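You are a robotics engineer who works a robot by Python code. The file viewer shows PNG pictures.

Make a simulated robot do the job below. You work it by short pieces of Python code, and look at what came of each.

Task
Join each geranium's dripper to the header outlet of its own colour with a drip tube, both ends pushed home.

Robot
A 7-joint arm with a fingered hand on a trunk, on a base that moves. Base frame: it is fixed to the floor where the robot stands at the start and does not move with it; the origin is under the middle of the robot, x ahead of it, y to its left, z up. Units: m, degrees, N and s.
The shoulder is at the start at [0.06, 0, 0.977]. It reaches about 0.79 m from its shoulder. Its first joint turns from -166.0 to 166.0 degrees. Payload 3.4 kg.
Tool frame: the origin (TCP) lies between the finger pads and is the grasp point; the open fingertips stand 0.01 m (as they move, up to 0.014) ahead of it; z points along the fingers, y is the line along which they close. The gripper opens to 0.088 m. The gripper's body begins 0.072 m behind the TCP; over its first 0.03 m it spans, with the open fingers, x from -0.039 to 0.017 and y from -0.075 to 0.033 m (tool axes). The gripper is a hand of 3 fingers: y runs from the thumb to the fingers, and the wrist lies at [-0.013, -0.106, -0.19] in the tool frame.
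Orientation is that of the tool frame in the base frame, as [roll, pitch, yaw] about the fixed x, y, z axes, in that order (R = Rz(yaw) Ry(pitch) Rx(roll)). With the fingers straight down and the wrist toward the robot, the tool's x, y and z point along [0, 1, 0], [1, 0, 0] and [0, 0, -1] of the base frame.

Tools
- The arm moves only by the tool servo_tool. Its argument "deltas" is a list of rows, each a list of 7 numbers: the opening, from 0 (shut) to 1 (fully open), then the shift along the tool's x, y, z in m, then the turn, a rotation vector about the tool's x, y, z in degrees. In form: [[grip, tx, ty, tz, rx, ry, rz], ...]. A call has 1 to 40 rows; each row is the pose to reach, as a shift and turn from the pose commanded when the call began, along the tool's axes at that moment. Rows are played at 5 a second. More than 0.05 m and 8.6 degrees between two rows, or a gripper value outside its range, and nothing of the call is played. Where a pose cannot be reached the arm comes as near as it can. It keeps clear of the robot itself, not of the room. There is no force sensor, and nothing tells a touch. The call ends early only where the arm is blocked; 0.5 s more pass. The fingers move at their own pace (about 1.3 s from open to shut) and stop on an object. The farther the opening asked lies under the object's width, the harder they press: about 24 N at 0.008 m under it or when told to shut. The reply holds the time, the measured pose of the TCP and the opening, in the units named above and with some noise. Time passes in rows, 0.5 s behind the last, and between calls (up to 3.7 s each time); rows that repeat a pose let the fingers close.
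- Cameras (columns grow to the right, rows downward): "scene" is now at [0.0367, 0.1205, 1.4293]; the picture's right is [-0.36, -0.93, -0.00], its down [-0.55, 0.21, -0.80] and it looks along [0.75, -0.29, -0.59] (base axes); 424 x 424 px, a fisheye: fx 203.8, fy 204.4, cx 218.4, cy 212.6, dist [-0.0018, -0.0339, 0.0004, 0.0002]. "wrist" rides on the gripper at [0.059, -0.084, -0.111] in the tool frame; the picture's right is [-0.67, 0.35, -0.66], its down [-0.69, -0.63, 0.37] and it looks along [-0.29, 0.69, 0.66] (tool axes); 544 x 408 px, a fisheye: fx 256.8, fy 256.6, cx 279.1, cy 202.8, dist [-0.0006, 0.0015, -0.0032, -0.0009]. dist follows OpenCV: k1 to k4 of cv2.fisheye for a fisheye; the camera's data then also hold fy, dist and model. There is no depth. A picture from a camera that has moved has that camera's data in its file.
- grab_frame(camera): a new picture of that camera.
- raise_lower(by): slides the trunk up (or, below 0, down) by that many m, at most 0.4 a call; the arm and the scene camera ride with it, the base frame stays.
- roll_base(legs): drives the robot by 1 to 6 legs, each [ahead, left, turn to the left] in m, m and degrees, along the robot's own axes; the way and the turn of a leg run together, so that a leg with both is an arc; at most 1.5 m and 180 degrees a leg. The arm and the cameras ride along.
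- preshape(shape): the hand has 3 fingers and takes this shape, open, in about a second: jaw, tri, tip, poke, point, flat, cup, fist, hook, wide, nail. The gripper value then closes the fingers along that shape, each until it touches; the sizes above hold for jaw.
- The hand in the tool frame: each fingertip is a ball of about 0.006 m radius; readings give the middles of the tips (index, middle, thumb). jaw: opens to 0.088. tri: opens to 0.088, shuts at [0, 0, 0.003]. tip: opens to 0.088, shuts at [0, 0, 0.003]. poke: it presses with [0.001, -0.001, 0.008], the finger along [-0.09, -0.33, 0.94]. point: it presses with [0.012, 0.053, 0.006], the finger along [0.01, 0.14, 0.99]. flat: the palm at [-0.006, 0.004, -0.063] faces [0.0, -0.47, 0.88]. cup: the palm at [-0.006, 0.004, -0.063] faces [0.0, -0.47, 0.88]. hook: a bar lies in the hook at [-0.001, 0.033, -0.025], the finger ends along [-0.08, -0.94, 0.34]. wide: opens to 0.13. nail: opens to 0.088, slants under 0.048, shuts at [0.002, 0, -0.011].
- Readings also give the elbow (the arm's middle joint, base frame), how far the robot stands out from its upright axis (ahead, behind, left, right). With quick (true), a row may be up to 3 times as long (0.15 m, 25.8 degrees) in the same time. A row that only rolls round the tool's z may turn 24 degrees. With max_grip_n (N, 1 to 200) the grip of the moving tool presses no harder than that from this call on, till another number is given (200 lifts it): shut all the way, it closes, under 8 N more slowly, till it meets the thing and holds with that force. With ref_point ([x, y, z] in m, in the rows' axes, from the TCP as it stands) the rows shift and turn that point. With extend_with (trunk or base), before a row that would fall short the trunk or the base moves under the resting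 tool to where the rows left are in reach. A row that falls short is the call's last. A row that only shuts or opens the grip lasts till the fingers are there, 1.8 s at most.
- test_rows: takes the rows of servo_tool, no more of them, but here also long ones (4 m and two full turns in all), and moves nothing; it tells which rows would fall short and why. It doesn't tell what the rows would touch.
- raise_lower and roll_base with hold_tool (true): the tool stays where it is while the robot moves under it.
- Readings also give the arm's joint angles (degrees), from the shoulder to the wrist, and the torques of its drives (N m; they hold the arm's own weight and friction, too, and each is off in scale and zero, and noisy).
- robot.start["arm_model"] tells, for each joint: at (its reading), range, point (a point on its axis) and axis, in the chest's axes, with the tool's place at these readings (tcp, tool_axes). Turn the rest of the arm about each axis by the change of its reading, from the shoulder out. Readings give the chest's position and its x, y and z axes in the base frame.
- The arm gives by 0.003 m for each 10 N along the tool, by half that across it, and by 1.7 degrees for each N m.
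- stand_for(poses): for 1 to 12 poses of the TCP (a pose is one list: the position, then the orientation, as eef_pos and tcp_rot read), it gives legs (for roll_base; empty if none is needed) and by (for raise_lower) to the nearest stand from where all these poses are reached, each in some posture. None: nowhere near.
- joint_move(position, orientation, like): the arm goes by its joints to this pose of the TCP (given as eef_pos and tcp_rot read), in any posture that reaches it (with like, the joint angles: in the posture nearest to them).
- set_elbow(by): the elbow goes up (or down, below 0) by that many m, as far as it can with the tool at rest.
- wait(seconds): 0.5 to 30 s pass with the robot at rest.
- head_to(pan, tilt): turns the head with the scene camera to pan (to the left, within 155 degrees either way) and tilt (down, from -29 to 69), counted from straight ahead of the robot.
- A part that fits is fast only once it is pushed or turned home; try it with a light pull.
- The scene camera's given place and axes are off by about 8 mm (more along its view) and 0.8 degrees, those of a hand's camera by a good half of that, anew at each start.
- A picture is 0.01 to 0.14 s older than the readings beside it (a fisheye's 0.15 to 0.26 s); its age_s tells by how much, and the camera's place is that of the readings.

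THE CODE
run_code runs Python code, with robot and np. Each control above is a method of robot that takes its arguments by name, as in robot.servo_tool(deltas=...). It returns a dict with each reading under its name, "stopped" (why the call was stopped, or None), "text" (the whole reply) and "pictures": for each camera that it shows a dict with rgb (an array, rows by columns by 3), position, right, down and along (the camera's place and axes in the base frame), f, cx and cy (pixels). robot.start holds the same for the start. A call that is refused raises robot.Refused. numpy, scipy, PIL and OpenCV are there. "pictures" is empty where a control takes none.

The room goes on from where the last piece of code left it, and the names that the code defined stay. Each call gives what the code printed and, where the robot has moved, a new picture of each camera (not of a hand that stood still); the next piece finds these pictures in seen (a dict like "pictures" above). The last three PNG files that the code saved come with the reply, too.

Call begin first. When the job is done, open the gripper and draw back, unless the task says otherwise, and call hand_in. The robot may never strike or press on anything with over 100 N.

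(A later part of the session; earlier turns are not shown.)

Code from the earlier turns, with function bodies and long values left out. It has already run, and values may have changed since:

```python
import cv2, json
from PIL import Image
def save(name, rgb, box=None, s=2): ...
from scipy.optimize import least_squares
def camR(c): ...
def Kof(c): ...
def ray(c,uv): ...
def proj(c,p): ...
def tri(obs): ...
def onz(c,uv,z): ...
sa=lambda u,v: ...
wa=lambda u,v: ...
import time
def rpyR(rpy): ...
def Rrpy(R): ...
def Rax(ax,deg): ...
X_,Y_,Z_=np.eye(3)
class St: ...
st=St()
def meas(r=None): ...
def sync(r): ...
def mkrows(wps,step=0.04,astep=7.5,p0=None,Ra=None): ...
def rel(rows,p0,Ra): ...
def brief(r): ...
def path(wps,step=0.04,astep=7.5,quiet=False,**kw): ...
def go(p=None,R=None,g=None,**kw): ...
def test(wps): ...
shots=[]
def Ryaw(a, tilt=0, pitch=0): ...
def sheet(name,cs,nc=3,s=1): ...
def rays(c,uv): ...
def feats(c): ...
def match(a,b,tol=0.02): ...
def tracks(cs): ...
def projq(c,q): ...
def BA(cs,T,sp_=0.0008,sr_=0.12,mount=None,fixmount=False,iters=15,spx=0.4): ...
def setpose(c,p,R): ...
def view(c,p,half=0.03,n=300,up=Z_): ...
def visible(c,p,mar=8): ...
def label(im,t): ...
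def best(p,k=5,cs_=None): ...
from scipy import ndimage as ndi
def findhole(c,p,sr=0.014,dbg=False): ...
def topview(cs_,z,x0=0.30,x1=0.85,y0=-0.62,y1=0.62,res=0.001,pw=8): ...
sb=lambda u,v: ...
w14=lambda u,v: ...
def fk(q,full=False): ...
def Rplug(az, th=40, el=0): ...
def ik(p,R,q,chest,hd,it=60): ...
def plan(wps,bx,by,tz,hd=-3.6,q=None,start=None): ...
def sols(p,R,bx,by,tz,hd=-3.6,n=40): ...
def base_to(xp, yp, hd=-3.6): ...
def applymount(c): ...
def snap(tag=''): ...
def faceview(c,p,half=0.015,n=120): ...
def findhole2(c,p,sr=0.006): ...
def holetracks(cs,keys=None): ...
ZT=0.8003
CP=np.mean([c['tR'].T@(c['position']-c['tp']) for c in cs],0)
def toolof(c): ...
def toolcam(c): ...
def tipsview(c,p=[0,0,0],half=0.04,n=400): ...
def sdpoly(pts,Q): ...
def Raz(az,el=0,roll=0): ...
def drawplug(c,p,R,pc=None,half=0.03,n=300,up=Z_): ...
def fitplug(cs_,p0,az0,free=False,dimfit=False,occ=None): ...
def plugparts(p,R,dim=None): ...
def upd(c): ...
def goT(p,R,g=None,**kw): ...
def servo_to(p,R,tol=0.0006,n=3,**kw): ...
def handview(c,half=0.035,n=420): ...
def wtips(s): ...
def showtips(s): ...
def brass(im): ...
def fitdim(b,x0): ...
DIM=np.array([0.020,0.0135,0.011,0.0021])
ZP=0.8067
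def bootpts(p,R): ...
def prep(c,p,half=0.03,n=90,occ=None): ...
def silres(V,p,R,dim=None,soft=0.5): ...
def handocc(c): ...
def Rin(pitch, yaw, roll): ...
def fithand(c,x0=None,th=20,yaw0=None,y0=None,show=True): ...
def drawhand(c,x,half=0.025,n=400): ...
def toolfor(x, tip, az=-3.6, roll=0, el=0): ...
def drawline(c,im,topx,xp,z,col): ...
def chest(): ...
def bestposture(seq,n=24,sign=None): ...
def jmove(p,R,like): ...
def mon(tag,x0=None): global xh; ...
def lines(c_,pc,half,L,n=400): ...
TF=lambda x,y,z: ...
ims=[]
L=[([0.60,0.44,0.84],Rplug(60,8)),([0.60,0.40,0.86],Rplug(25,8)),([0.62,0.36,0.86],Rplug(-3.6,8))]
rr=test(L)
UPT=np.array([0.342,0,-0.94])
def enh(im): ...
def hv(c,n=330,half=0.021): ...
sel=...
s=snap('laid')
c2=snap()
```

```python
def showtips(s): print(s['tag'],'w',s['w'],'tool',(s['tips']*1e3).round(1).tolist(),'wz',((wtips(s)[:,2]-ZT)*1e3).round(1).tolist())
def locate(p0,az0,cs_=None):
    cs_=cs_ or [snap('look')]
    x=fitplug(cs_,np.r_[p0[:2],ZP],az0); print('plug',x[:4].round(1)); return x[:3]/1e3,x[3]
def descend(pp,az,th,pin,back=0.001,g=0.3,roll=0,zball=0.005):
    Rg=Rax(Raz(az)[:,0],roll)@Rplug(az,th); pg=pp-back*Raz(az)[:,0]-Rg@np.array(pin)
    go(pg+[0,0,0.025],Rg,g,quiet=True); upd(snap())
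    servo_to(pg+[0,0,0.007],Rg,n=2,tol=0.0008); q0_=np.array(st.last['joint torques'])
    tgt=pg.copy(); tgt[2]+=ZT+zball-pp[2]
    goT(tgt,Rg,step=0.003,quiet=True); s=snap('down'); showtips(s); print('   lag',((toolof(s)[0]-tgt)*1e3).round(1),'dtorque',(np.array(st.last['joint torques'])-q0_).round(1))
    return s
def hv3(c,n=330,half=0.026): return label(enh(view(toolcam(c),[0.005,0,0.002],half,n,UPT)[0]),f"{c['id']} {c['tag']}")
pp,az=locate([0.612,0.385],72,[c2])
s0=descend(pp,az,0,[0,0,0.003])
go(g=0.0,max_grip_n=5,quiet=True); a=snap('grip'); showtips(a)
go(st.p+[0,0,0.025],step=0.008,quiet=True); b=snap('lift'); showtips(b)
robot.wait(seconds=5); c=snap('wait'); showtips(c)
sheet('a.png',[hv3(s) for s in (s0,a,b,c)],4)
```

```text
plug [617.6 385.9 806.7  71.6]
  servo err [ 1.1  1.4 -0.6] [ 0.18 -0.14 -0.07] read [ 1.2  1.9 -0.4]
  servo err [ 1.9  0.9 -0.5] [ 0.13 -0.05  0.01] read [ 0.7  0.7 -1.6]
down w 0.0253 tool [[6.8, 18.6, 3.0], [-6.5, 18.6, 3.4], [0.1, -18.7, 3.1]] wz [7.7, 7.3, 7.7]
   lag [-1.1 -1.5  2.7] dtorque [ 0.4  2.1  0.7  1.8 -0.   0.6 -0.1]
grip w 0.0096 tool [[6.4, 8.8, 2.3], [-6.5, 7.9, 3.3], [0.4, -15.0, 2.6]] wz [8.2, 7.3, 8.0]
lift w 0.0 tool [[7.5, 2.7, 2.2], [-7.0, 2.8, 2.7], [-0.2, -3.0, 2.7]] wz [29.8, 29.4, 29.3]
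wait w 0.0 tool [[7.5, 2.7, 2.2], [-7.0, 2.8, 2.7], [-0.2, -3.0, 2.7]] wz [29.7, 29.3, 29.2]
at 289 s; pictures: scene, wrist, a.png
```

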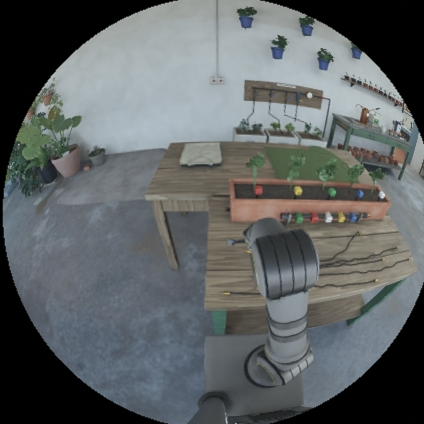

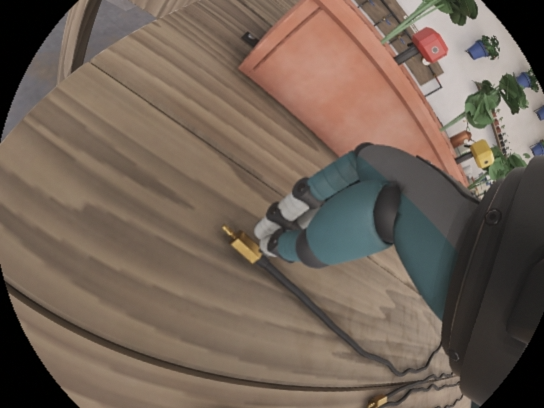

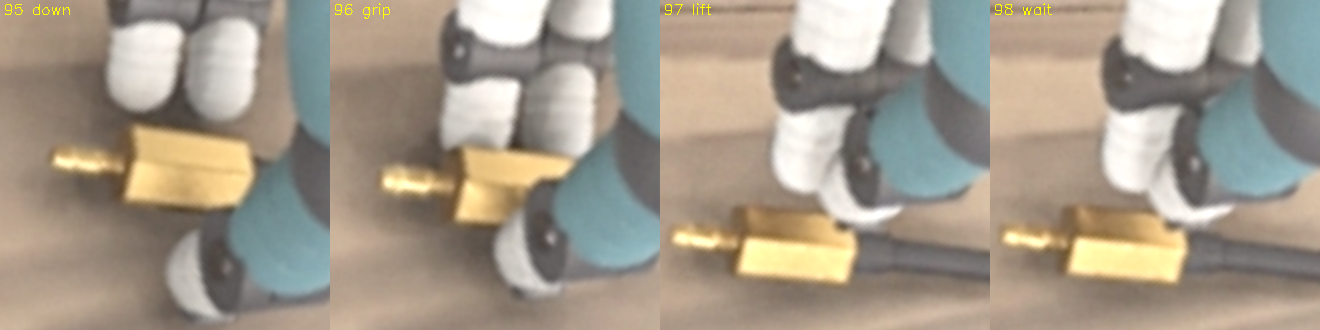

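```python
go(st.p+[0,-0.03,0.025],g=0.3,max_grip_n=200,quiet=True); pp,az=locate(pp,az)
s0=descend(pp,az,0,[0,0,0.003],zball=0.0068); seq=[s0]
path([(st.p,st.R,0.0)]*4,max_grip_n=8,quiet=True); a=snap('grip'); showtips(a); seq.append(a)
for dz in (0.001,0.002,0.003,0.02):
    go(st.p+[0,0,dz],step=0.004,quiet=True); b=snap('lift'); showtips(b); seq.append(b)
sheet('a.png',[hv3(s) for s in seq],3)
```

```text
plug [616.8 386.1 806.7  71.5]
  servo err [-1.4  0.5  0.2] [0.03 0.22 0.03] read [-1.6  0.6  1.4]
  servo err [-0.2  0.6  0.6] [0.01 0.27 0.03] read [ 0.1  0.3 -0.7]
down w 0.028 tool [[6.4, 19.1, 3.1], [-7.4, 19.1, 2.9], [0.7, -19.6, 1.6]] wz [6.5, 6.7, 7.8]
   lag [ 2.  -1.4 -0.3] dtorque [ 0.1  0.5 -0.1 -0.1  0.  -0.   0. ]
grip w 0.009 tool [[7.4, 8.0, 3.1], [-8.5, 6.7, 2.2], [-0.9, -14.6, 1.3]] wz [6.8, 7.7, 8.5]
lift w 0.0067 tool [[7.4, 4.6, 1.1], [-7.5, 5.2, 3.4], [0.8, -9.8, 2.4]] wz [12.2, 9.9, 10.8]
lift w 0.0024 tool [[6.6, 3.3, 3.2], [-6.8, 4.6, 3.5], [0.1, -8.0, 2.3]] wz [10.7, 10.4, 11.5]
lift w 0.0017 tool [[6.6, 3.3, 3.2], [-7.6, 4.6, 3.2], [0.1, -8.7, 1.9]] wz [13.0, 13.0, 14.2]
lift w 0.0017 tool [[6.6, 3.3, 3.2], [-7.6, 4.6, 3.2], [0.1, -7.6, 1.5]] wz [33.5, 33.5, 35.1]
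at 303 s; pictures: scene, wrist, a.png
```

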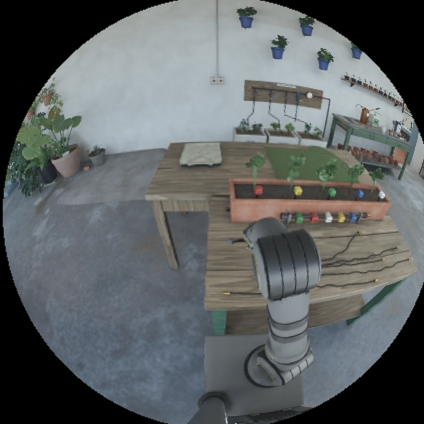

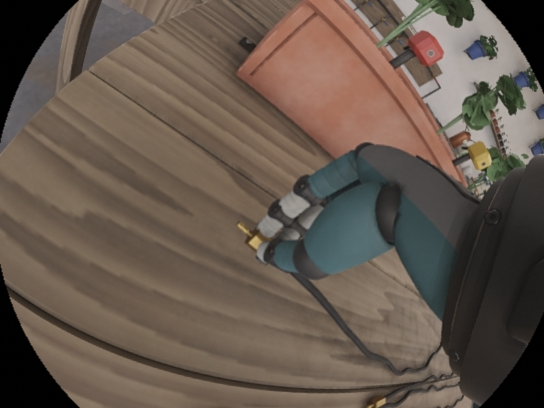

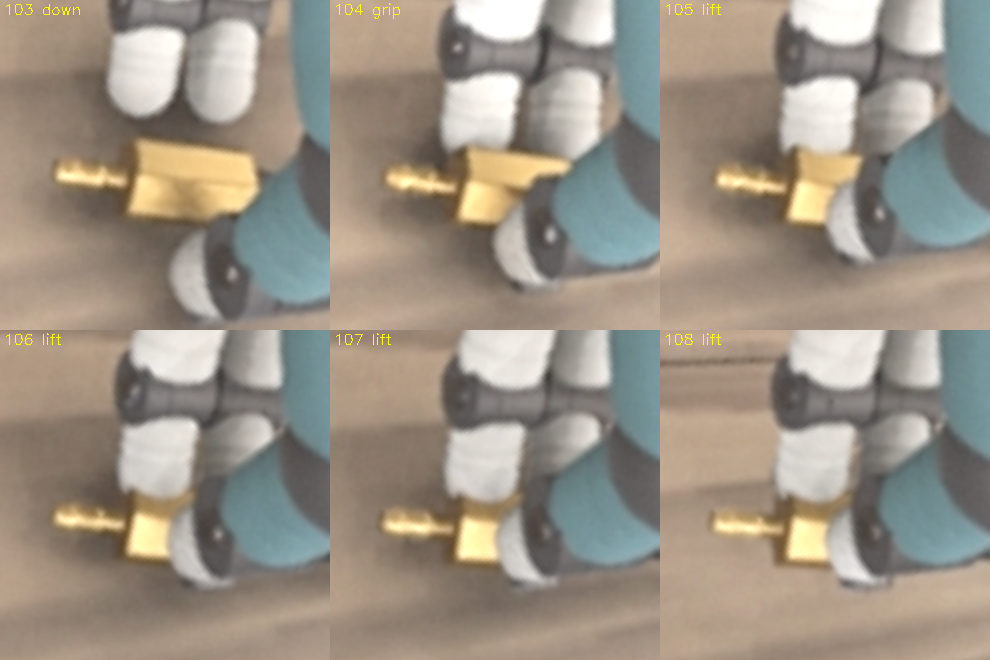

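```python
seq=[b]
for dz in (0.03,0.04,0.06):
    go(st.p+[0,0,dz],step=0.01,quiet=True); b=snap('up'); showtips(b); seq.append(b)
robot.wait(seconds=10); b=snap('wait'); showtips(b); seq.append(b)
sheet('a.png',[hv3(s,400,0.022) for s in seq],3)
```

```text
up w 0.0022 tool [[6.6, 3.3, 3.2], [-8.5, 4.5, 2.9], [-0.6, -9.2, 2.4]] wz [62.8, 63.1, 63.5]
up w 0.0022 tool [[6.6, 3.3, 3.2], [-7.9, 5.0, 2.6], [-0.6, -9.2, 2.4]] wz [103.8, 104.4, 104.6]
up w 0.0022 tool [[6.6, 3.3, 3.2], [-7.9, 5.0, 2.6], [-0.6, -9.2, 2.4]] wz [163.9, 164.5, 164.7]
wait w 0.0011 tool [[6.6, 3.3, 3.2], [-4.4, 5.0, 4.3], [1.5, -7.0, 1.8]] wz [163.9, 162.8, 165.3]
at 319 s; pictures: scene, wrist, a.png
```

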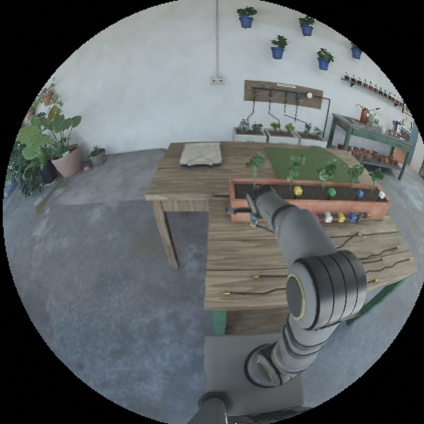

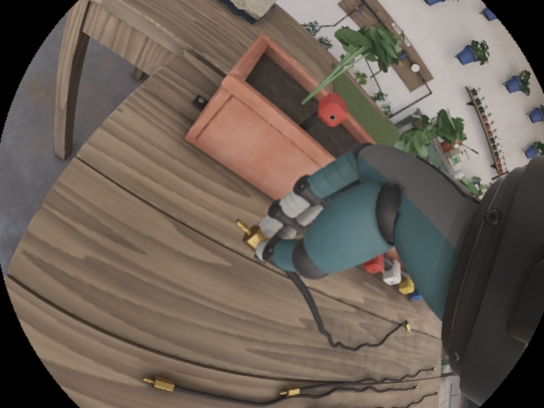

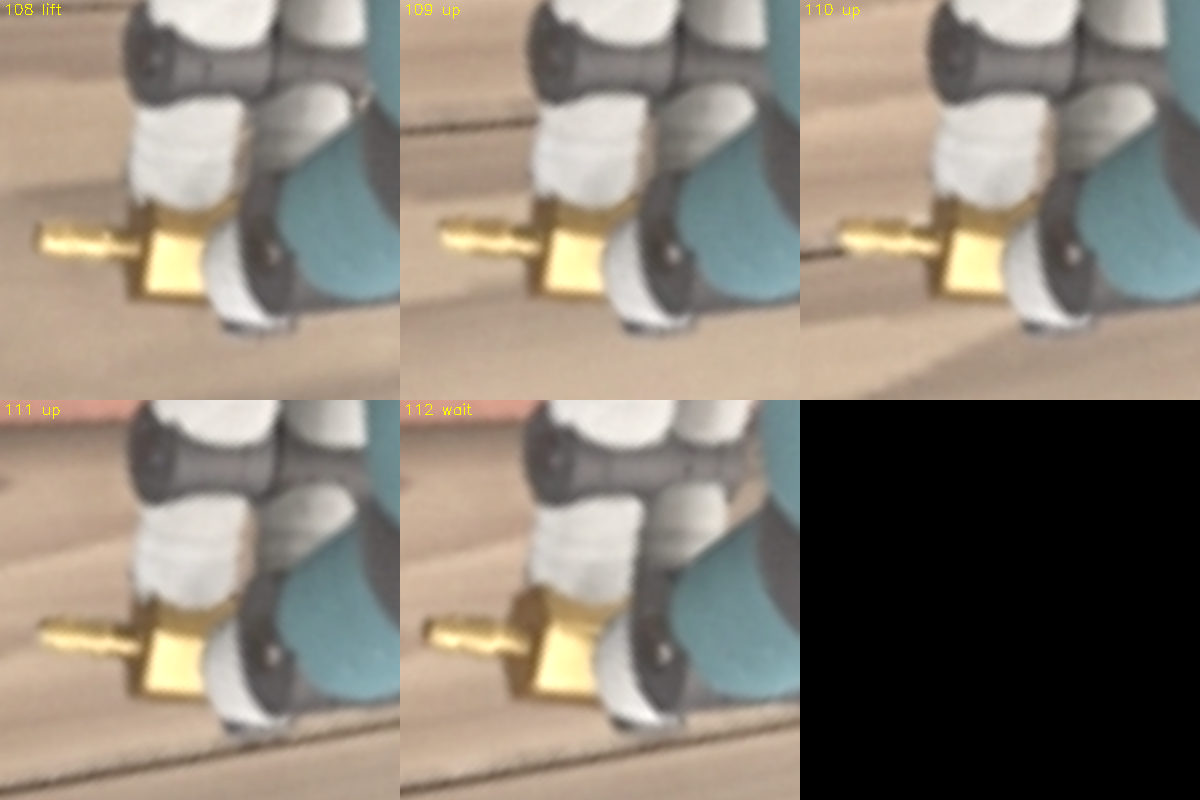

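```python
path([([0.60,0.38,0.85],Rplug(80,0),0.0),([0.60,0.38,0.816],Rplug(80,0),0.0)],step=0.02,astep=5)
s=snap('laid'); showtips(s)
go(g=0.3,max_grip_n=200,quiet=True); go(st.p+[0,-0.02,0.05],quiet=True); c2=snap()
go([0.52,0.30,1.0],Rplug(80,0)); c3=snap()
sc=robot.grab_frame(camera='scene')['pictures']['scene']
Image.fromarray(topview([c2,c3],0.804)).save('a.png')
```

```text
t 321.0 pos [0.5987 0.38   0.8157] rpy [179.6, 0.3, 79.9] w 0.0009 err mm [-1.3  0.  -0.3] deg [-0.4 -0.3 -0.1] q [-21.1, 20.4, -19.8, 123.4, -16.8, 0.6, 28.1] stop None
laid w 0.0009 tool [[6.6, 3.3, 3.2], [-4.4, 5.0, 4.3], [1.7, -6.8, 1.8]] wz [13.3, 12.3, 14.7]
t 325.7 pos [0.5189 0.3009 1.0012] rpy [179.6, 0.1, 80.0] w 0.0253 err mm [-1.1  0.9  1.2] deg [-0.2 -0.4  0. ] q [5.9, -16.2, -7.8, 124.7, 4.0, 34.3, -10.0] stop None
at 326 s; pictures: scene, wrist, a.png
```

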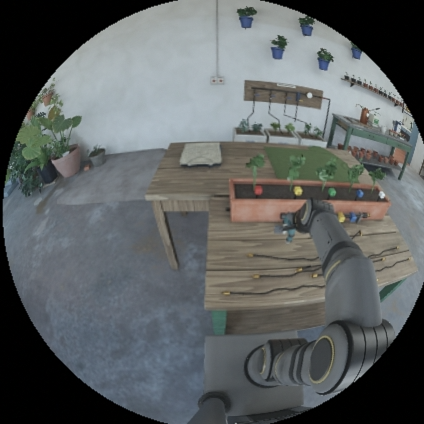

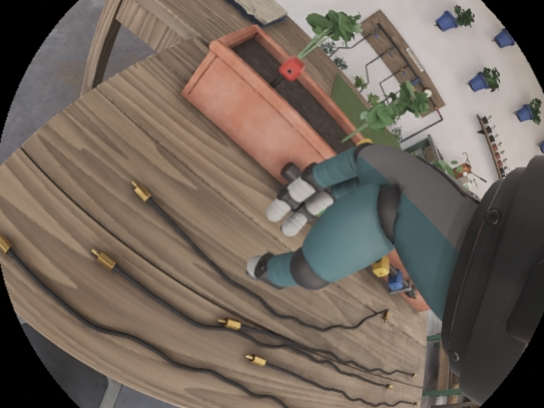

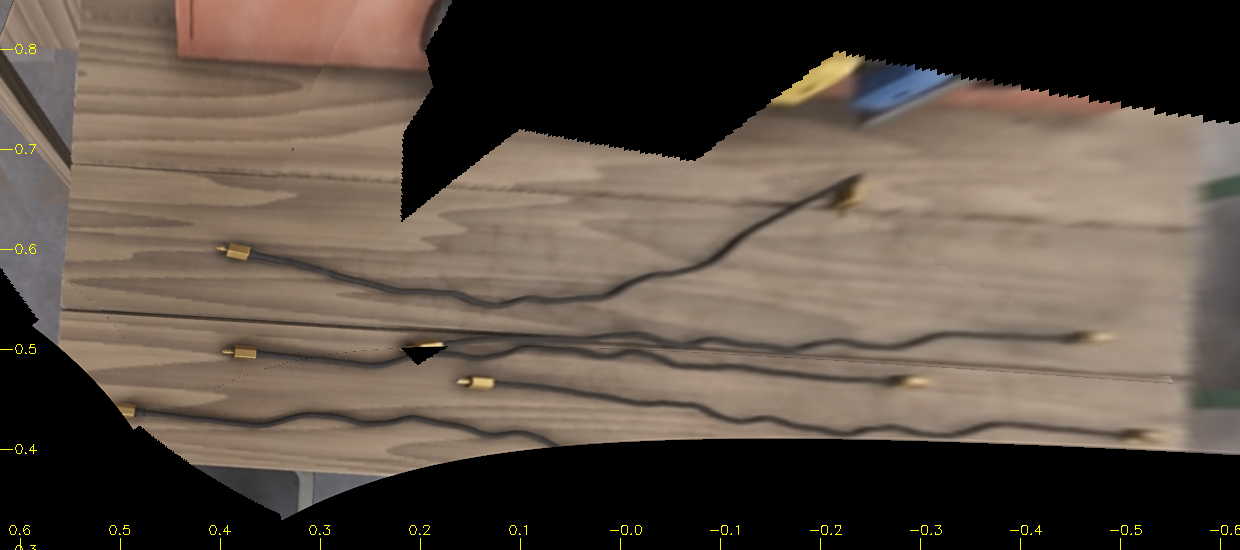

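```python
r=base_to(0.07,0.10)
n1=len(shots)
for p,R in (([0.58,-0.12,0.93],Rplug(80,0)),([0.58,-0.22,0.90],Rplug(80,0)),([0.56,-0.28,0.90],Rplug(70,0))):
    go(p,R); snap()
sheet('a.png',[view(c,[0.64,-0.2,0.81],0.07,400)[0] for c in shots[n1:]],3)
```

```text
base [0.0784, 0.091, -3.3] table frame 0.07253135823160897 0.09574320901807087 None chest [0.0781, 0.0916, 0.996]
t 329.9 pos [ 0.5821 -0.1202  0.9294] rpy [180.0, 0.0, 80.1] w 0.0253 err mm [ 2.1 -0.2 -0.6] deg [-0.  -0.   0.1] q [11.9, 16.4, -18.0, 103.2, 36.3, 30.6, -47.7] stop None
t 331.6 pos [ 0.5811 -0.2195  0.8976] rpy [179.9, -0.2, 80.0] w 0.0253 err mm [ 1.1  0.5 -2.4] deg [ 0.2 -0.1 -0. ] q [27.3, 31.4, -15.1, 87.5, 46.2, 37.7, -62.9] stop None
t 333.1 pos [ 0.5613 -0.2821  0.8979] rpy [-179.9, -0.3, 69.9] w 0.0253 err mm [ 1.3 -2.1 -2.1] deg [ 0.3 -0.  -0.1] q [30.6, 35.6, -18.8, 81.7, 45.9, 38.0, -56.5] stop None
at 334 s; pictures: scene, wrist, a.png
```

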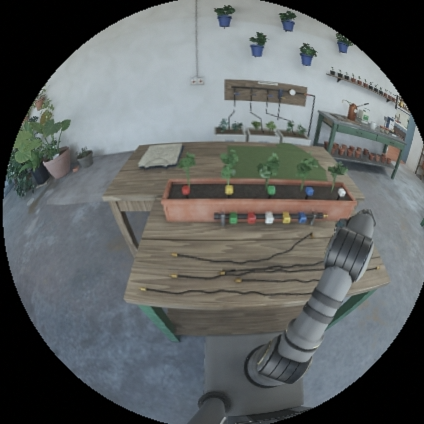

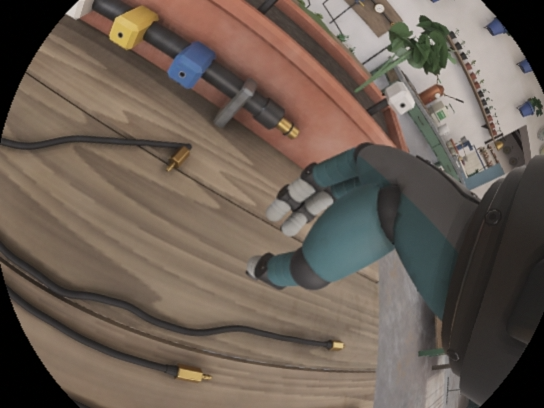

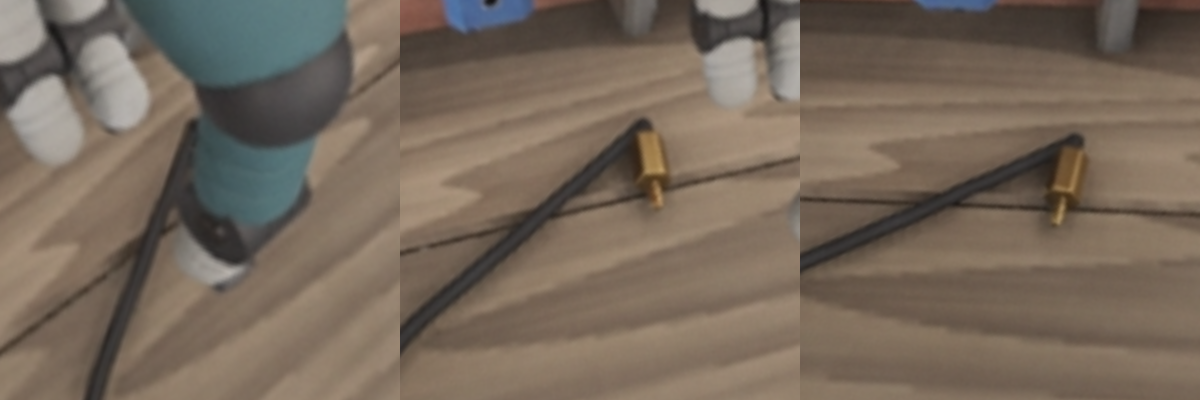

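```python
v2=view(shots[n1+1],[0.64,-0.2,0.81],0.07,400)[2]; v3=view(shots[n1+2],[0.64,-0.2,0.81],0.07,400)[2]
for nm,a,b in (('tip',(258,206),(257,223)),('shoulder',(255,180),(263,198)),('rear',(247,133),(273,148)),('kink',(244,126),(276,141))):
    print(nm,*tri([(shots[n1+1],v2(*a)),(shots[n1+2],v3(*b))]))
go([0.60,-0.17,0.87],Rplug(20,20)); a=snap()
go([0.56,-0.20,0.87],Rplug(0,30)); b=snap()
sheet('a.png',[view(c,[0.65,-0.215,0.815],0.045,400)[0] for c in (a,b,shots[n1+2])],3)
```

```text
tip [ 0.6342 -0.2202  0.8039] [array([-0.1,  0.1]), array([ 0.1, -0.2])]
shoulder [ 0.6435 -0.2228  0.8064] [array([-0.2,  0.3]), array([ 0.2, -0.3])]
rear [ 0.6635 -0.2275  0.8097] [array([ 0., -0.]), array([-0.,  0.])]
kink [ 0.6711 -0.2296  0.8048] [array([-0.,  0.]), array([ 0., -0.])]
t 335.6 pos [ 0.6017 -0.1697  0.868 ] rpy [180.0, -20.1, 19.9] w 0.0253 err mm [ 1.7  0.3 -2. ] deg [ 0.  -0.1 -0.1] q [-16.6, 34.6, -49.4, 105.7, 45.1, 13.8, 14.9] stop None
t 337.3 pos [ 0.5618 -0.1989  0.8687] rpy [-179.8, -30.0, -0.3] w 0.0253 err mm [ 1.8  1.1 -1.3] deg [ 0.2 -0.  -0.2] q [-23.0, 34.6, -57.2, 115.0, 52.6, 5.3, 28.1] stop None
at 338 s; pictures: scene, wrist, a.png
```

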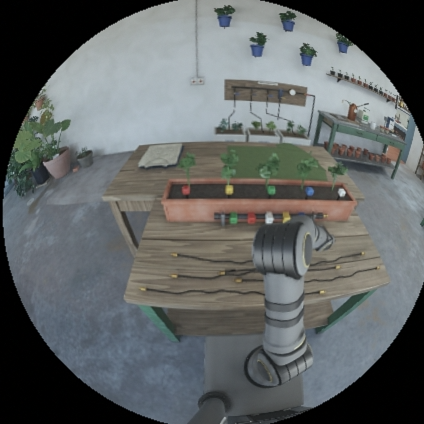

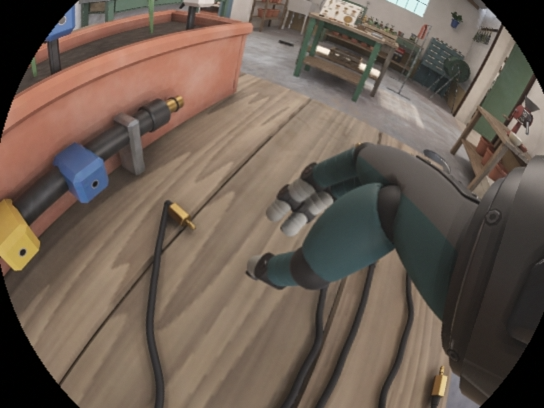

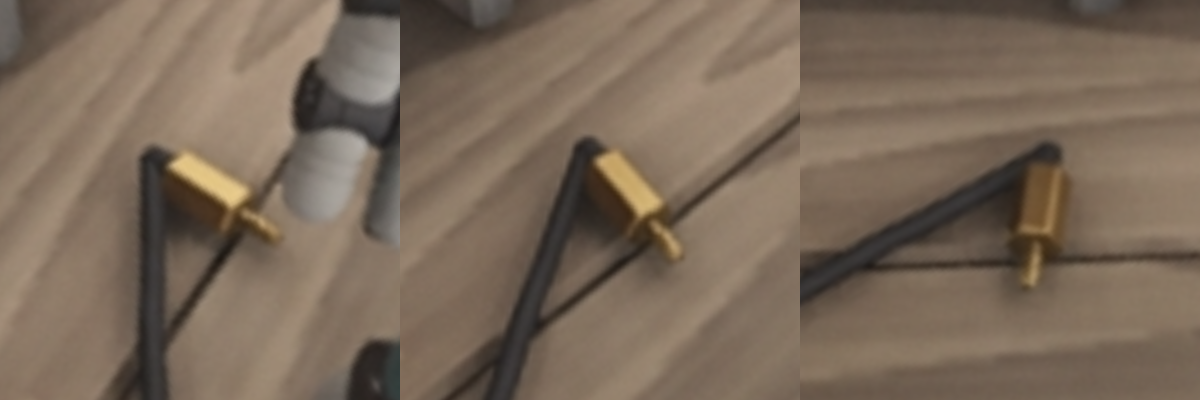

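```python
x=fitplug([a,b,shots[n1+1],shots[n1+2]],[0.6535,-0.225,ZP],166,True); print(x[:5])
pp=x[:3]/1e3; pp[2]=ZP; azp=x[3]; az=azp-180
yv=Rplug(az,0)[:,1]
L=[(pp+[0,0,0.03],Rplug(az,0)),(pp,Rplug(az,0)),([0.63,-0.28,0.83],Rplug(45,0)),([0.60,-0.36,0.83],Rplug(88,0))]
rr=test(L)
im,topx,_=view(b,pp,0.04,400)
for y_ in (-0.0145,0.0205): 
    cv2.circle(im,tuple(int(v) for v in topx(pp+y_*yv)),30,(255,0,0),1)
Image.fromarray(im).save('a.png')
```

```text
[ 651.3144 -224.6545  806.7074  163.04      3.718 ]
every row is in reach
fingertips at the last pose, as now bent (base frame): [[0.62, -0.354, 0.824], [0.62, -0.368, 0.824], [0.581, -0.359, 0.824]]
at 338 s; pictures: scene, wrist, a.png
```

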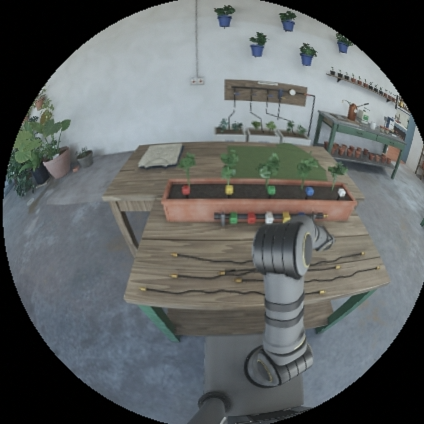

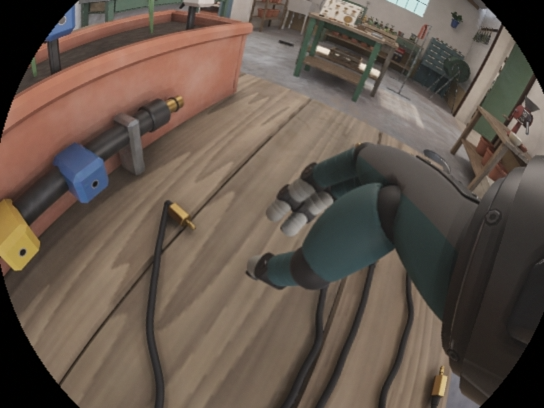

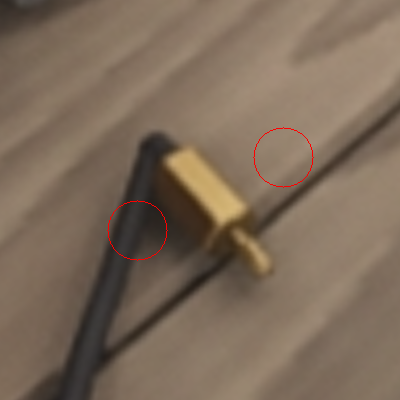

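```python
ap=Raz(azp)[:,0]; kink=pp-0.0145*ap
th_t=np.array([0.0,-0.026,0.002])
def sweep_pose(phi,z,shift=0):
    Rz=Rax(Z_,phi); R=Rz@Rplug(az,0)
    t=kink+Rz@(0.0235*ap-0.0140*yv)+shift*np.array([0,-1.,0]); t[2]=ZT+z
    return t-R@th_t,R
p,R=sweep_pose(0,0.035); go(p,R,0.45); s=snap(); upd(s); showtips(s); th_t=s['tips'][2]*0.5+th_t*0.5
p,R=sweep_pose(0,0.018); servo_to(p,R,n=2,tol=0.001)
p,R=sweep_pose(0,0.0085); goT(p,R,step=0.004); s0=snap('in'); showtips(s0); seq=[s0]
for phis in ((10,20,30,40),(50,60,70,80)):
    path([(sweep_pose(f,0.0085,f*0.0001)[0]-st.dp,st.dR.T@sweep_pose(f,0.0085)[1],0.45) for f in phis],astep=5); s=snap('sweep'); showtips(s); seq.append(s)
sheet('a.png',[view(c,kink,0.06,400)[0] for c in seq],3)
```

```text
t 340.0 pos [ 0.6423 -0.2325  0.8351] rpy [-179.9, 0.2, -16.7] w 0.0399 err mm [ 3.1  1.  -2.2] deg [0.2 0.2 0.3] q [1.0, 82.2, -75.8, 34.4, 38.6, 76.6, 73.9] stop None
 w 0.0399 tool [[7.0, 26.1, 3.2], [-7.0, 25.3, 2.8], [-0.3, -26.9, 1.5]] wz [31.4, 31.9, 33.2]
  servo err [ 0.9  0.2 -0.1] [ 0.02 -0.29 -0.28] read [0.4 0.1 0.5]
t 343.3 pos [ 0.6378 -0.2322  0.8106] rpy [-179.9, 0.3, -16.8] w 0.0399 err mm [ 1.8  0.3 -2.4] deg [0.3 0.1 0.1] q [-1.8, 83.6, -74.7, 40.3, 38.7, 72.3, 73.6] stop None
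in w 0.0399 tool [[7.0, 26.1, 3.2], [-7.0, 25.3, 2.8], [-0.3, -26.9, 1.5]] wz [7.0, 7.5, 8.6]
t 345.8 pos [ 0.6455 -0.2514  0.8107] rpy [-179.9, 0.2, 23.4] w 0.0399 err mm [ 0.1  0.6 -2.3] deg [0.2 0.1 0.3] q [-5.6, 69.4, -60.4, 66.3, 45.1, 38.1, 20.5] stop None
sweep w 0.0399 tool [[7.0, 26.1, 3.2], [-7.6, 25.1, 3.5], [-0.3, -26.9, 1.5]] wz [7.5, 7.2, 9.3]
t 348.2 pos [ 0.6632 -0.2613  0.8111] rpy [-180.0, 0.2, 62.9] w 0.0399 err mm [ 0.7  0.6 -1.9] deg [-0.  -0.1 -0.2] q [17.4, 59.5, -29.3, 61.1, 51.3, 32.9, -38.0] stop None
sweep w 0.0399 tool [[7.0, 26.1, 3.2], [-7.6, 25.1, 3.5], [-0.3, -26.9, 1.5]] wz [7.4, 7.2, 9.2]
at 349 s; pictures: scene, wrist, a.png
```

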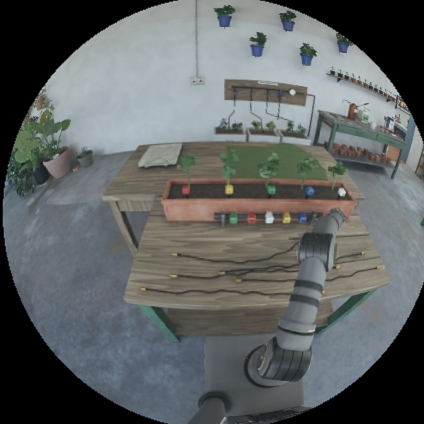

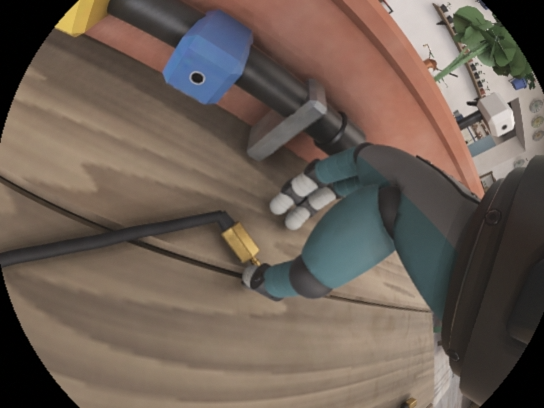

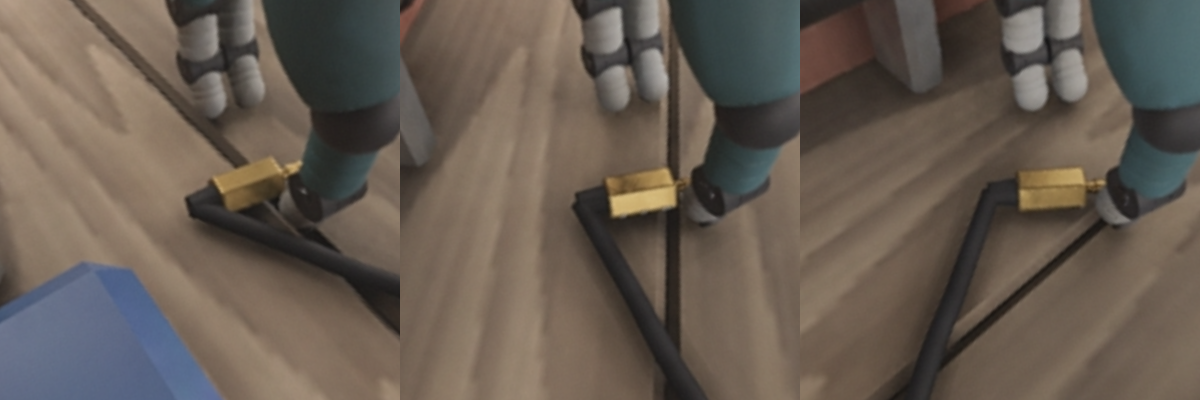

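```python
go(st.p+[0,0,0.06],quiet=True); c2=snap()
A6=np.arange(6)*np.pi/3
def faces(p,R,cam):
    L,w,b,r=DIM
    f=np.c_[np.full(6,L/2),w/2*np.cos(A6),w/2*np.sin(A6)]; k=f*[-1,1,1]
    out=[(f,np.array([1.,0,0]))]+[(np.array([f[i],f[(i+1)%6],k[(i+1)%6],k[i]]),np.array([0,np.cos(A6[i]+np.pi/6),np.sin(A6[i]+np.pi/6)])) for i in range(6)]
    return [(P_@R.T+p) if (R@n)@(cam-(R@P_[0]+p))>0 else None for P_,n in out]
sig=lambda z:1/(1+np.exp(np.clip(z,-30,30)))
def prep2(e,pc,half,n,occ):
    im,topx,_=view(e,pc,half,n); b=brass(im); o=dict(e); o['rgb']=occ; mk=view(o,pc,half,n)[0]>128
    t=np.clip((b-0.24)/0.11,0,1); lum=np.log(im.astype(float).mean(2)+10)
    px=np.linalg.norm(e['position']-pc)/257*n/(2*half)
    inner=ndi.distance_transform_edt(t>0.5); w=np.clip((inner-0.7*px)/px,0,1)
    near=ndi.distance_transform_edt(t<0.5)<7*px; mk&=near
    Y,X=np.mgrid[:n,:n]
    return dict(topx=topx,t=t[mk],lum=lum[mk],w=w[mk],Q=np.c_[X[mk],Y[mk]].astype(float),px=px,cam=e['position'])
def res2(V,p,R,wl=3.0):
    Q=V['Q']; s=0.4*V['px']; P_=plugparts(p,R)
    sb=sdpoly(V['topx'](P_[1]),Q); sd=np.minimum(sdpoly(V['topx'](P_[0]),Q),sb)
    if (V['cam']-p)@R[:,0]<-0.01: sd=np.maximum(sd,-sdpoly(V['topx'](bootpts(p,R)),Q))
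    r1=sig(sd/s)-V['t']
    ii=V['w']>0; Qi=Q[ii]; M=[]
    for F in faces(p,R,V['cam']):
        if F is not None: M.append(sig(sdpoly(V['topx'](F),Qi)/s)+1e-6)
    M=np.array(M).T; M/=M.sum(1,keepdims=True)
    w=V['w'][ii]*V['wb'][ii]; u=(Qi-Qi.mean(0))/Qi.std()
    ad=V['topx'](p+R[:,0]*0.01)-V['topx'](p); u=u@ad/np.linalg.norm(ad)
    A=np.c_[M,M*u[:,None]*0.3]*w[:,None]; y=(V['lum'][ii]-V['lum'][ii].mean())*w
    co=np.linalg.solve(A.T@A+np.diag([0.3]*M.shape[1]+[3.]*M.shape[1]),A.T@y)
    return np.r_[r1,wl*(A@co-y)]
def handocc(c):
    e=toolcam(c); occ=np.full((408,544),255,np.uint8); t=c['tips'][2]
    L=((t,0.0070),(t+[0,-0.005,-0.001],0.008),(t+[0,-0.012,-0.003],0.009)) if t[2]<-0.005 else ((t,0.0070),(t+[0,-0.004,-0.008],0.008),(t+[0,-0.008,-0.016],0.0085),(t+[0,-0.012,-0.028],0.0085))
    for q,rad in L:
        uv=proj(e,q); cv2.circle(occ,(int(uv[0]*16),int(uv[1]*16)),int(16*260*rad/np.linalg.norm(q-CP)),0,-1,8,4)
    cv2.fillPoly(occ,[np.array([[302,262],[304,240],[320,215],[350,195],[400,180],[400,320],[300,320]])],0)
    return occ
def fithand2(c,x0=None,th=10,show=True,y0=None,starts=((0,0),(-12,-8),(-28,-18))):
    e=toolcam(c); occ=handocc(c); T_=c['tips']*1e3; nail=T_[2,2]<-5 or T_[1,2]<-20
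    mid=(T_[0]+T_[2])/2 if nail else (T_[0]+T_[1])/4+T_[2]/2
    if y0 is None: y0=mid[1]
    x=np.r_[mid+[0,0,2 if nail else 4],th,0,52] if x0 is None else np.array(x0,float)
    V=prep(e,x[:3]/1e3+0.005*Rin(*x[3:])[:,0],0.03,60,occ)
    x=least_squares(lambda y:np.r_[silres(V,y[:3]/1e3,Rin(*y[3:]),None,1.5),(y[1]-y0)/0.2,(y[4]-x[4])/1,(y[5]-52)/3],x,max_nfev=12).x
    V=prep2(e,x[:3]/1e3+0.005*Rin(*x[3:])[:,0],0.021,84,occ)
    V['wb']=sig(-(sdpoly(V['topx'](plugparts(x[:3]/1e3,Rin(*x[3:]))[1]),V['Q'])-1.0*V['px'])/V['px']*2)
    f=lambda y:np.r_[res2(V,y[:3]/1e3,Rin(*y[3:])),(y[1]-y0)/0.15,y[4]/15,(y[5]-52)/20]
    S=[least_squares(f,x+[0,0,0,dp,dy,0],max_nfev=15,x_scale=[1,1,1,3,3,6]) for dp,dy in starts]
    s=min(S,key=lambda s:s.cost); x=s.x
    R=Rin(*x[3:]); tip=x[:3]+R[:,0]*(DIM[0]/2+DIM[2])*1e3
    if show: print(c['id'],'c',x[:3].round(1),'pitch,yaw,roll',x[3:].round(1),'tip',tip.round(1),'mid',mid.round(1),'cost',[round(float(s.cost),1) for s in S])
    return x
def drawhand(c,x,half=0.021,n=330):
    e=toolcam(c); p=x[:3]/1e3; R=Rin(*x[3:]); im,topx,_=view(e,p+0.005*R[:,0],half,n,UPT); im=enh(im)
    for F in faces(p,R,CP):
        if F is not None: cv2.polylines(im,[(topx(F)*16).astype(np.int32)],True,(0,255,255),1,cv2.LINE_AA,4)
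    cv2.polylines(im,[cv2.convexHull((topx(plugparts(p,R)[1])*16).astype(np.int32))],True,(0,255,255),1,cv2.LINE_AA,4)
    return label(im,f"{c['id']} {c['tag']}")
t0=time.time(); ims=[]
for i,th in ((61,20),(62,15),(64,15),(65,12),(76,10),(85,10),(88,0),(89,-5),(103,0),(108,0),(111,0),(112,0)):
    xx_=fithand2(shots[i],th=th); ims.append(drawhand(shots[i],xx_))
print(time.time()-t0); sheet('a.png',ims,4)
```

```text
61 c [  2.2  -2.  -11.2] pitch,yaw,roll [22.6  0.8 54.4] tip [21.6 -1.8 -3.2] mid [  2.8  -2.1 -11.8] cost [31.4, 31.4, 31.6]
62 c [ 1.5 -2.7 -9.7] pitch,yaw,roll [24.3  6.6 53.3] tip [20.5 -0.3 -1.2] mid [  2.8  -2.8 -11.2] cost [35.8, 35.8, 38.5]
64 c [ 1.5 -1.9 -8.5] pitch,yaw,roll [18.   5.4 48.1] tip [21.4  0.1 -2.1] mid [  2.8  -2.  -11.2] cost [34.9, 34.9, 73.6]
65 c [  2.1  -2.8 -10.4] pitch,yaw,roll [11.  -7.  50.4] tip [22.5 -5.4 -6.4] mid [  2.6  -2.9 -12. ] cost [48.6, 48.3, 48.2]
76 c [ 2.  -3.  -8.7] pitch,yaw,roll [10.1 -1.  57.8] tip [22.7 -3.4 -5. ] mid [  2.6  -3.1 -11.3] cost [76.1, 83.0, 86.5]
85 c [ 2.  -2.2 -9.1] pitch,yaw,roll [10.7  2.2 52.5] tip [22.6 -1.4 -5.3] mid [  2.2  -2.2 -11.2] cost [62.1, 62.1, 82.4]
88 c [ 3.7 -3.5 -8.6] pitch,yaw,roll [-3.1 -4.4 36.4] tip [24.6 -5.2 -9.8] mid [  3.6  -3.6 -10.2] cost [46.1, 46.1, 83.0]
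89 c [ 4.7 -3.6 -9. ] pitch,yaw,roll [-15.2  -6.   40.8] tip [ 24.8  -5.8 -14.5] mid [ 3.6 -3.6 -9.6] cost [68.9, 68.9, 73.1]
103 c [ 0.1 -0.3  5.5] pitch,yaw,roll [ 5.2  1.6 53.9] tip [21.   0.3  7.4] mid [ 0.1 -0.2  2.3] cost [137.6, 161.2, 140.6]
108 c [-0.8 -1.8  9.6] pitch,yaw,roll [ 5.8  4.4 68.4] tip [20.1 -0.2 11.7] mid [-0.2 -1.8  2.4] cost [40.6, 42.1, 140.1]
111 c [-0.8 -2.5  9.5] pitch,yaw,roll [ 4.1  7.8 68.2] tip [19.9  0.4 11. ] mid [-0.6 -2.5  2.7] cost [43.7, 112.8, 149.2]
112 c [ 1.5 -1.4 10. ] pitch,yaw,roll [-3.  -0.5 68.8] tip [22.5 -1.6  8.9] mid [ 1.3 -1.4  2.8] cost [25.2, 25.2, 86.4]
45.29481840133667
at 350 s; pictures: scene, wrist, a.png
```

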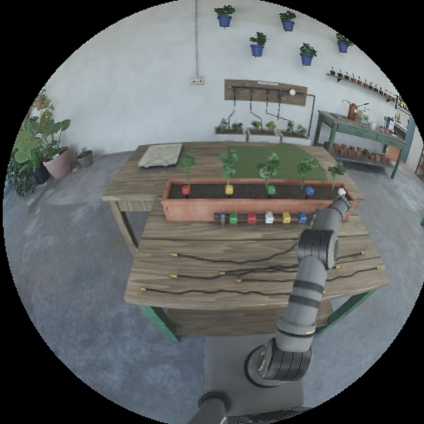

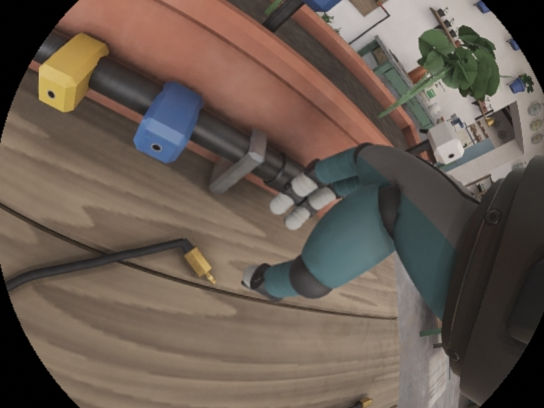

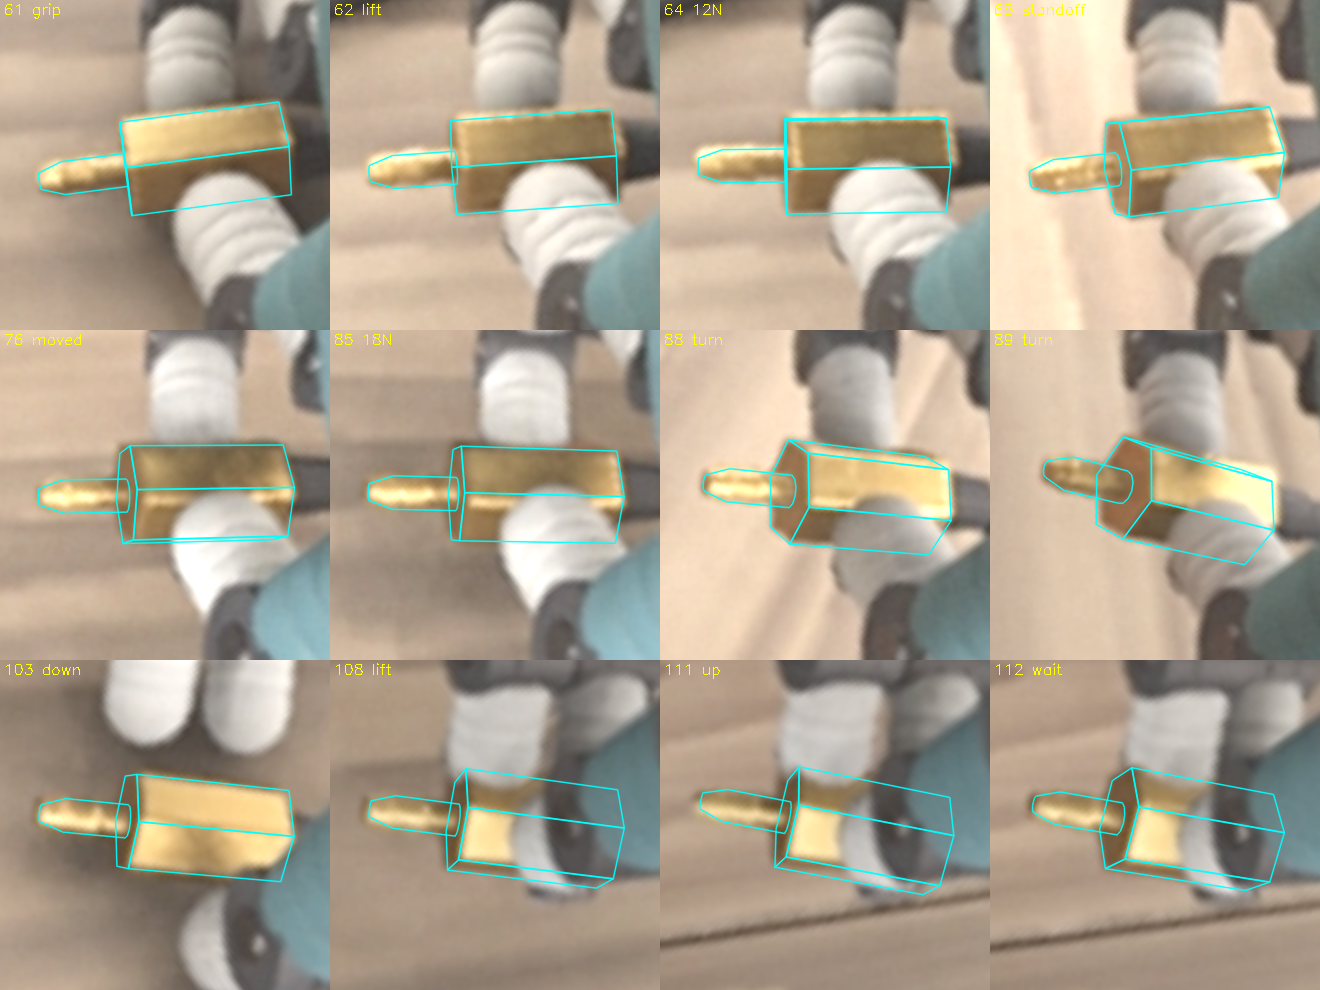

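```python
def setshape(sh,g):
    r=robot.preshape(shape=sh); st.last=r; st.g=1.0; go(g=g,quiet=True,max_grip_n=200)
pp,azp=locate([0.66,-0.245],-128,[c2])
go(st.p+[-0.03,0,0.0],quiet=True); setshape('nail',0.27)
def nailpick(pp,az,th,F=5,back=0.0,zball=0.0062,g=0.27):
    s0=descend(pp,az,th,[0.002,0,-0.0115],back=back,g=g,zball=zball)
    path([(st.p,st.R,0.0)]*2,max_grip_n=F,quiet=True); a=snap('grip'); showtips(a)
    go(st.p+[0,0,0.02],step=0.006,quiet=True); b=snap('lift'); showtips(b)
    return s0,a,b
s0,a,b=nailpick(pp,azp+180,0)
sheet('a.png',[hv(s,400,0.03) for s in (s0,a,b)],3)
```

```text
plug [ 657.4 -241.8  806.7 -130.3]
  servo err [ 0.1  1.1 -0.3] [ 0.14  0.21 -0.24] read [-0.5  1.3 -0.9]
  servo err [-0.5 -0.7 -0.5] [ 0.09  0.14 -0.27] read [ 0.4  1.  -0.6]
down w 0.0236 tool [[2.6, 18.2, -10.8], [-7.8, -3.6, -39.7], [1.3, -17.4, -11.1]] wz [6.8, 35.8, 7.1]
   lag [0.8 1.2 1.3] dtorque [ 0.1 -0.2  0.  -0.  -0.   0.   0. ]
grip w 0.0083 tool [[3.4, 9.1, -10.0], [-7.1, -1.7, -46.5], [2.3, -12.6, -13.0]] wz [6.5, 43.1, 9.5]
lift w 0.0078 tool [[3.4, 9.1, -10.0], [-7.4, -1.9, -48.1], [2.3, -12.6, -13.0]] wz [26.4, 64.5, 29.3]
at 363 s; pictures: scene, wrist, a.png
```

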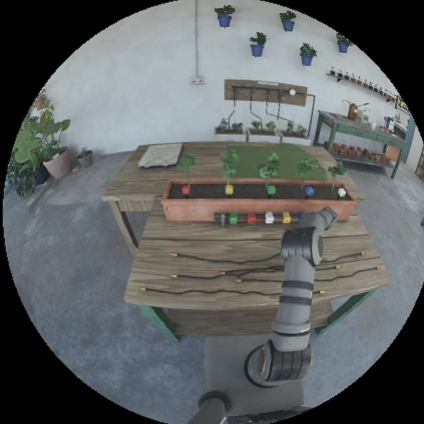

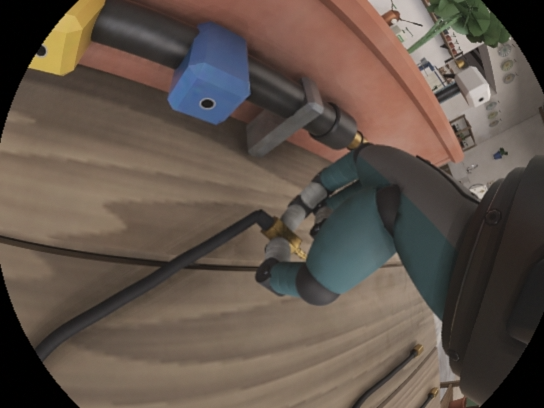

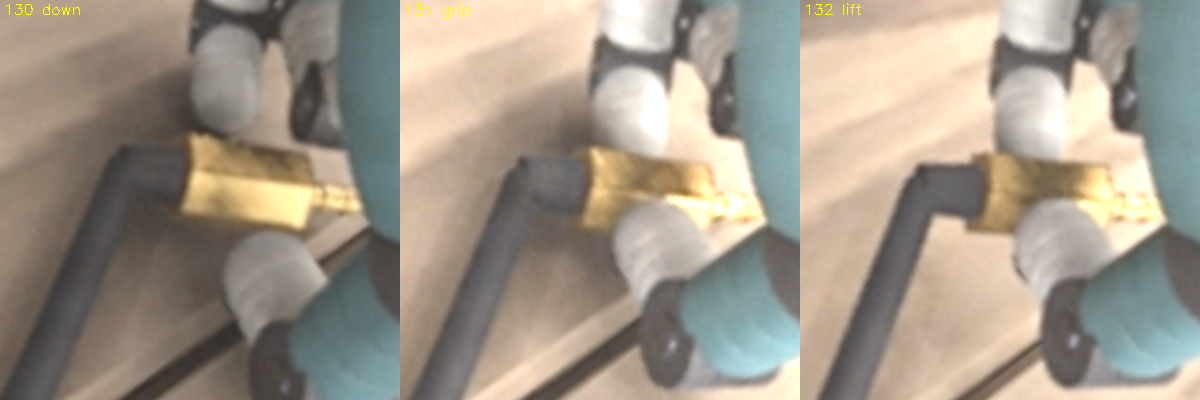

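```python
seq=[b]
L=[([0.61,-0.26,0.86],Rplug(70,0)),([0.58,-0.28,0.96],Rplug(90,0)),([0.56,-0.30,0.85],Rplug(120,0)),([0.56,-0.30,0.80],Rplug(130,0))]
rr=test(L)
for p,R in L[:2]:
    go(p,R,step=0.015,astep=4); s=snap('up'); showtips(s); seq.append(s)
robot.wait(seconds=10); s=snap('wait'); showtips(s); seq.append(s)
sheet('a.png',[hv(s,400,0.03) for s in seq],4)
```

```text
would fall short: row 4 (row 4: the arm is stretched; short by 0.014 m and 3.0 degrees; no clear posture reaches the last pose from here; it does with the base 0.1 m ahead and 0.0 to the left; it does with the tool turned by [-11.0, -10.0, 0.0] degrees about the base axes; with extend_with the robot looks for a place from which the rows are in reach)
fingertips at the last pose, as now bent (base frame): [[0.566, -0.292, 0.808], [0.564, -0.306, 0.846], [0.55, -0.306, 0.81]]
t 364.2 pos [ 0.6105 -0.2581  0.8578] rpy [-180.0, 0.0, 70.0] w 0.008 err mm [ 0.5  1.9 -2.2] deg [0. 0. 0.] q [20.2, 45.2, -27.0, 76.5, 55.3, 36.0, -56.2] stop None
up w 0.008 tool [[3.4, 9.1, -10.0], [-7.4, -1.9, -48.1], [3.0, -12.8, -12.2]] wz [67.5, 105.5, 69.6]
t 366.7 pos [ 0.5785 -0.2807  0.958 ] rpy [179.8, -0.1, 89.9] w 0.0075 err mm [-1.5 -0.7 -2. ] deg [ 0.1 -0.2 -0.1] q [31.9, 42.3, -24.1, 60.5, 50.8, 62.3, -67.8] stop None
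up w 0.0069 tool [[4.2, 7.6, -11.0], [-7.4, -1.9, -48.1], [3.1, -12.1, -10.7]] wz [169.5, 206.5, 169.1]
wait w 0.0064 tool [[2.8, 7.9, -9.4], [-7.4, -1.9, -48.1], [2.3, -12.0, -11.8]] wz [167.9, 206.5, 170.2]
at 378 s; pictures: scene, wrist, a.png
```

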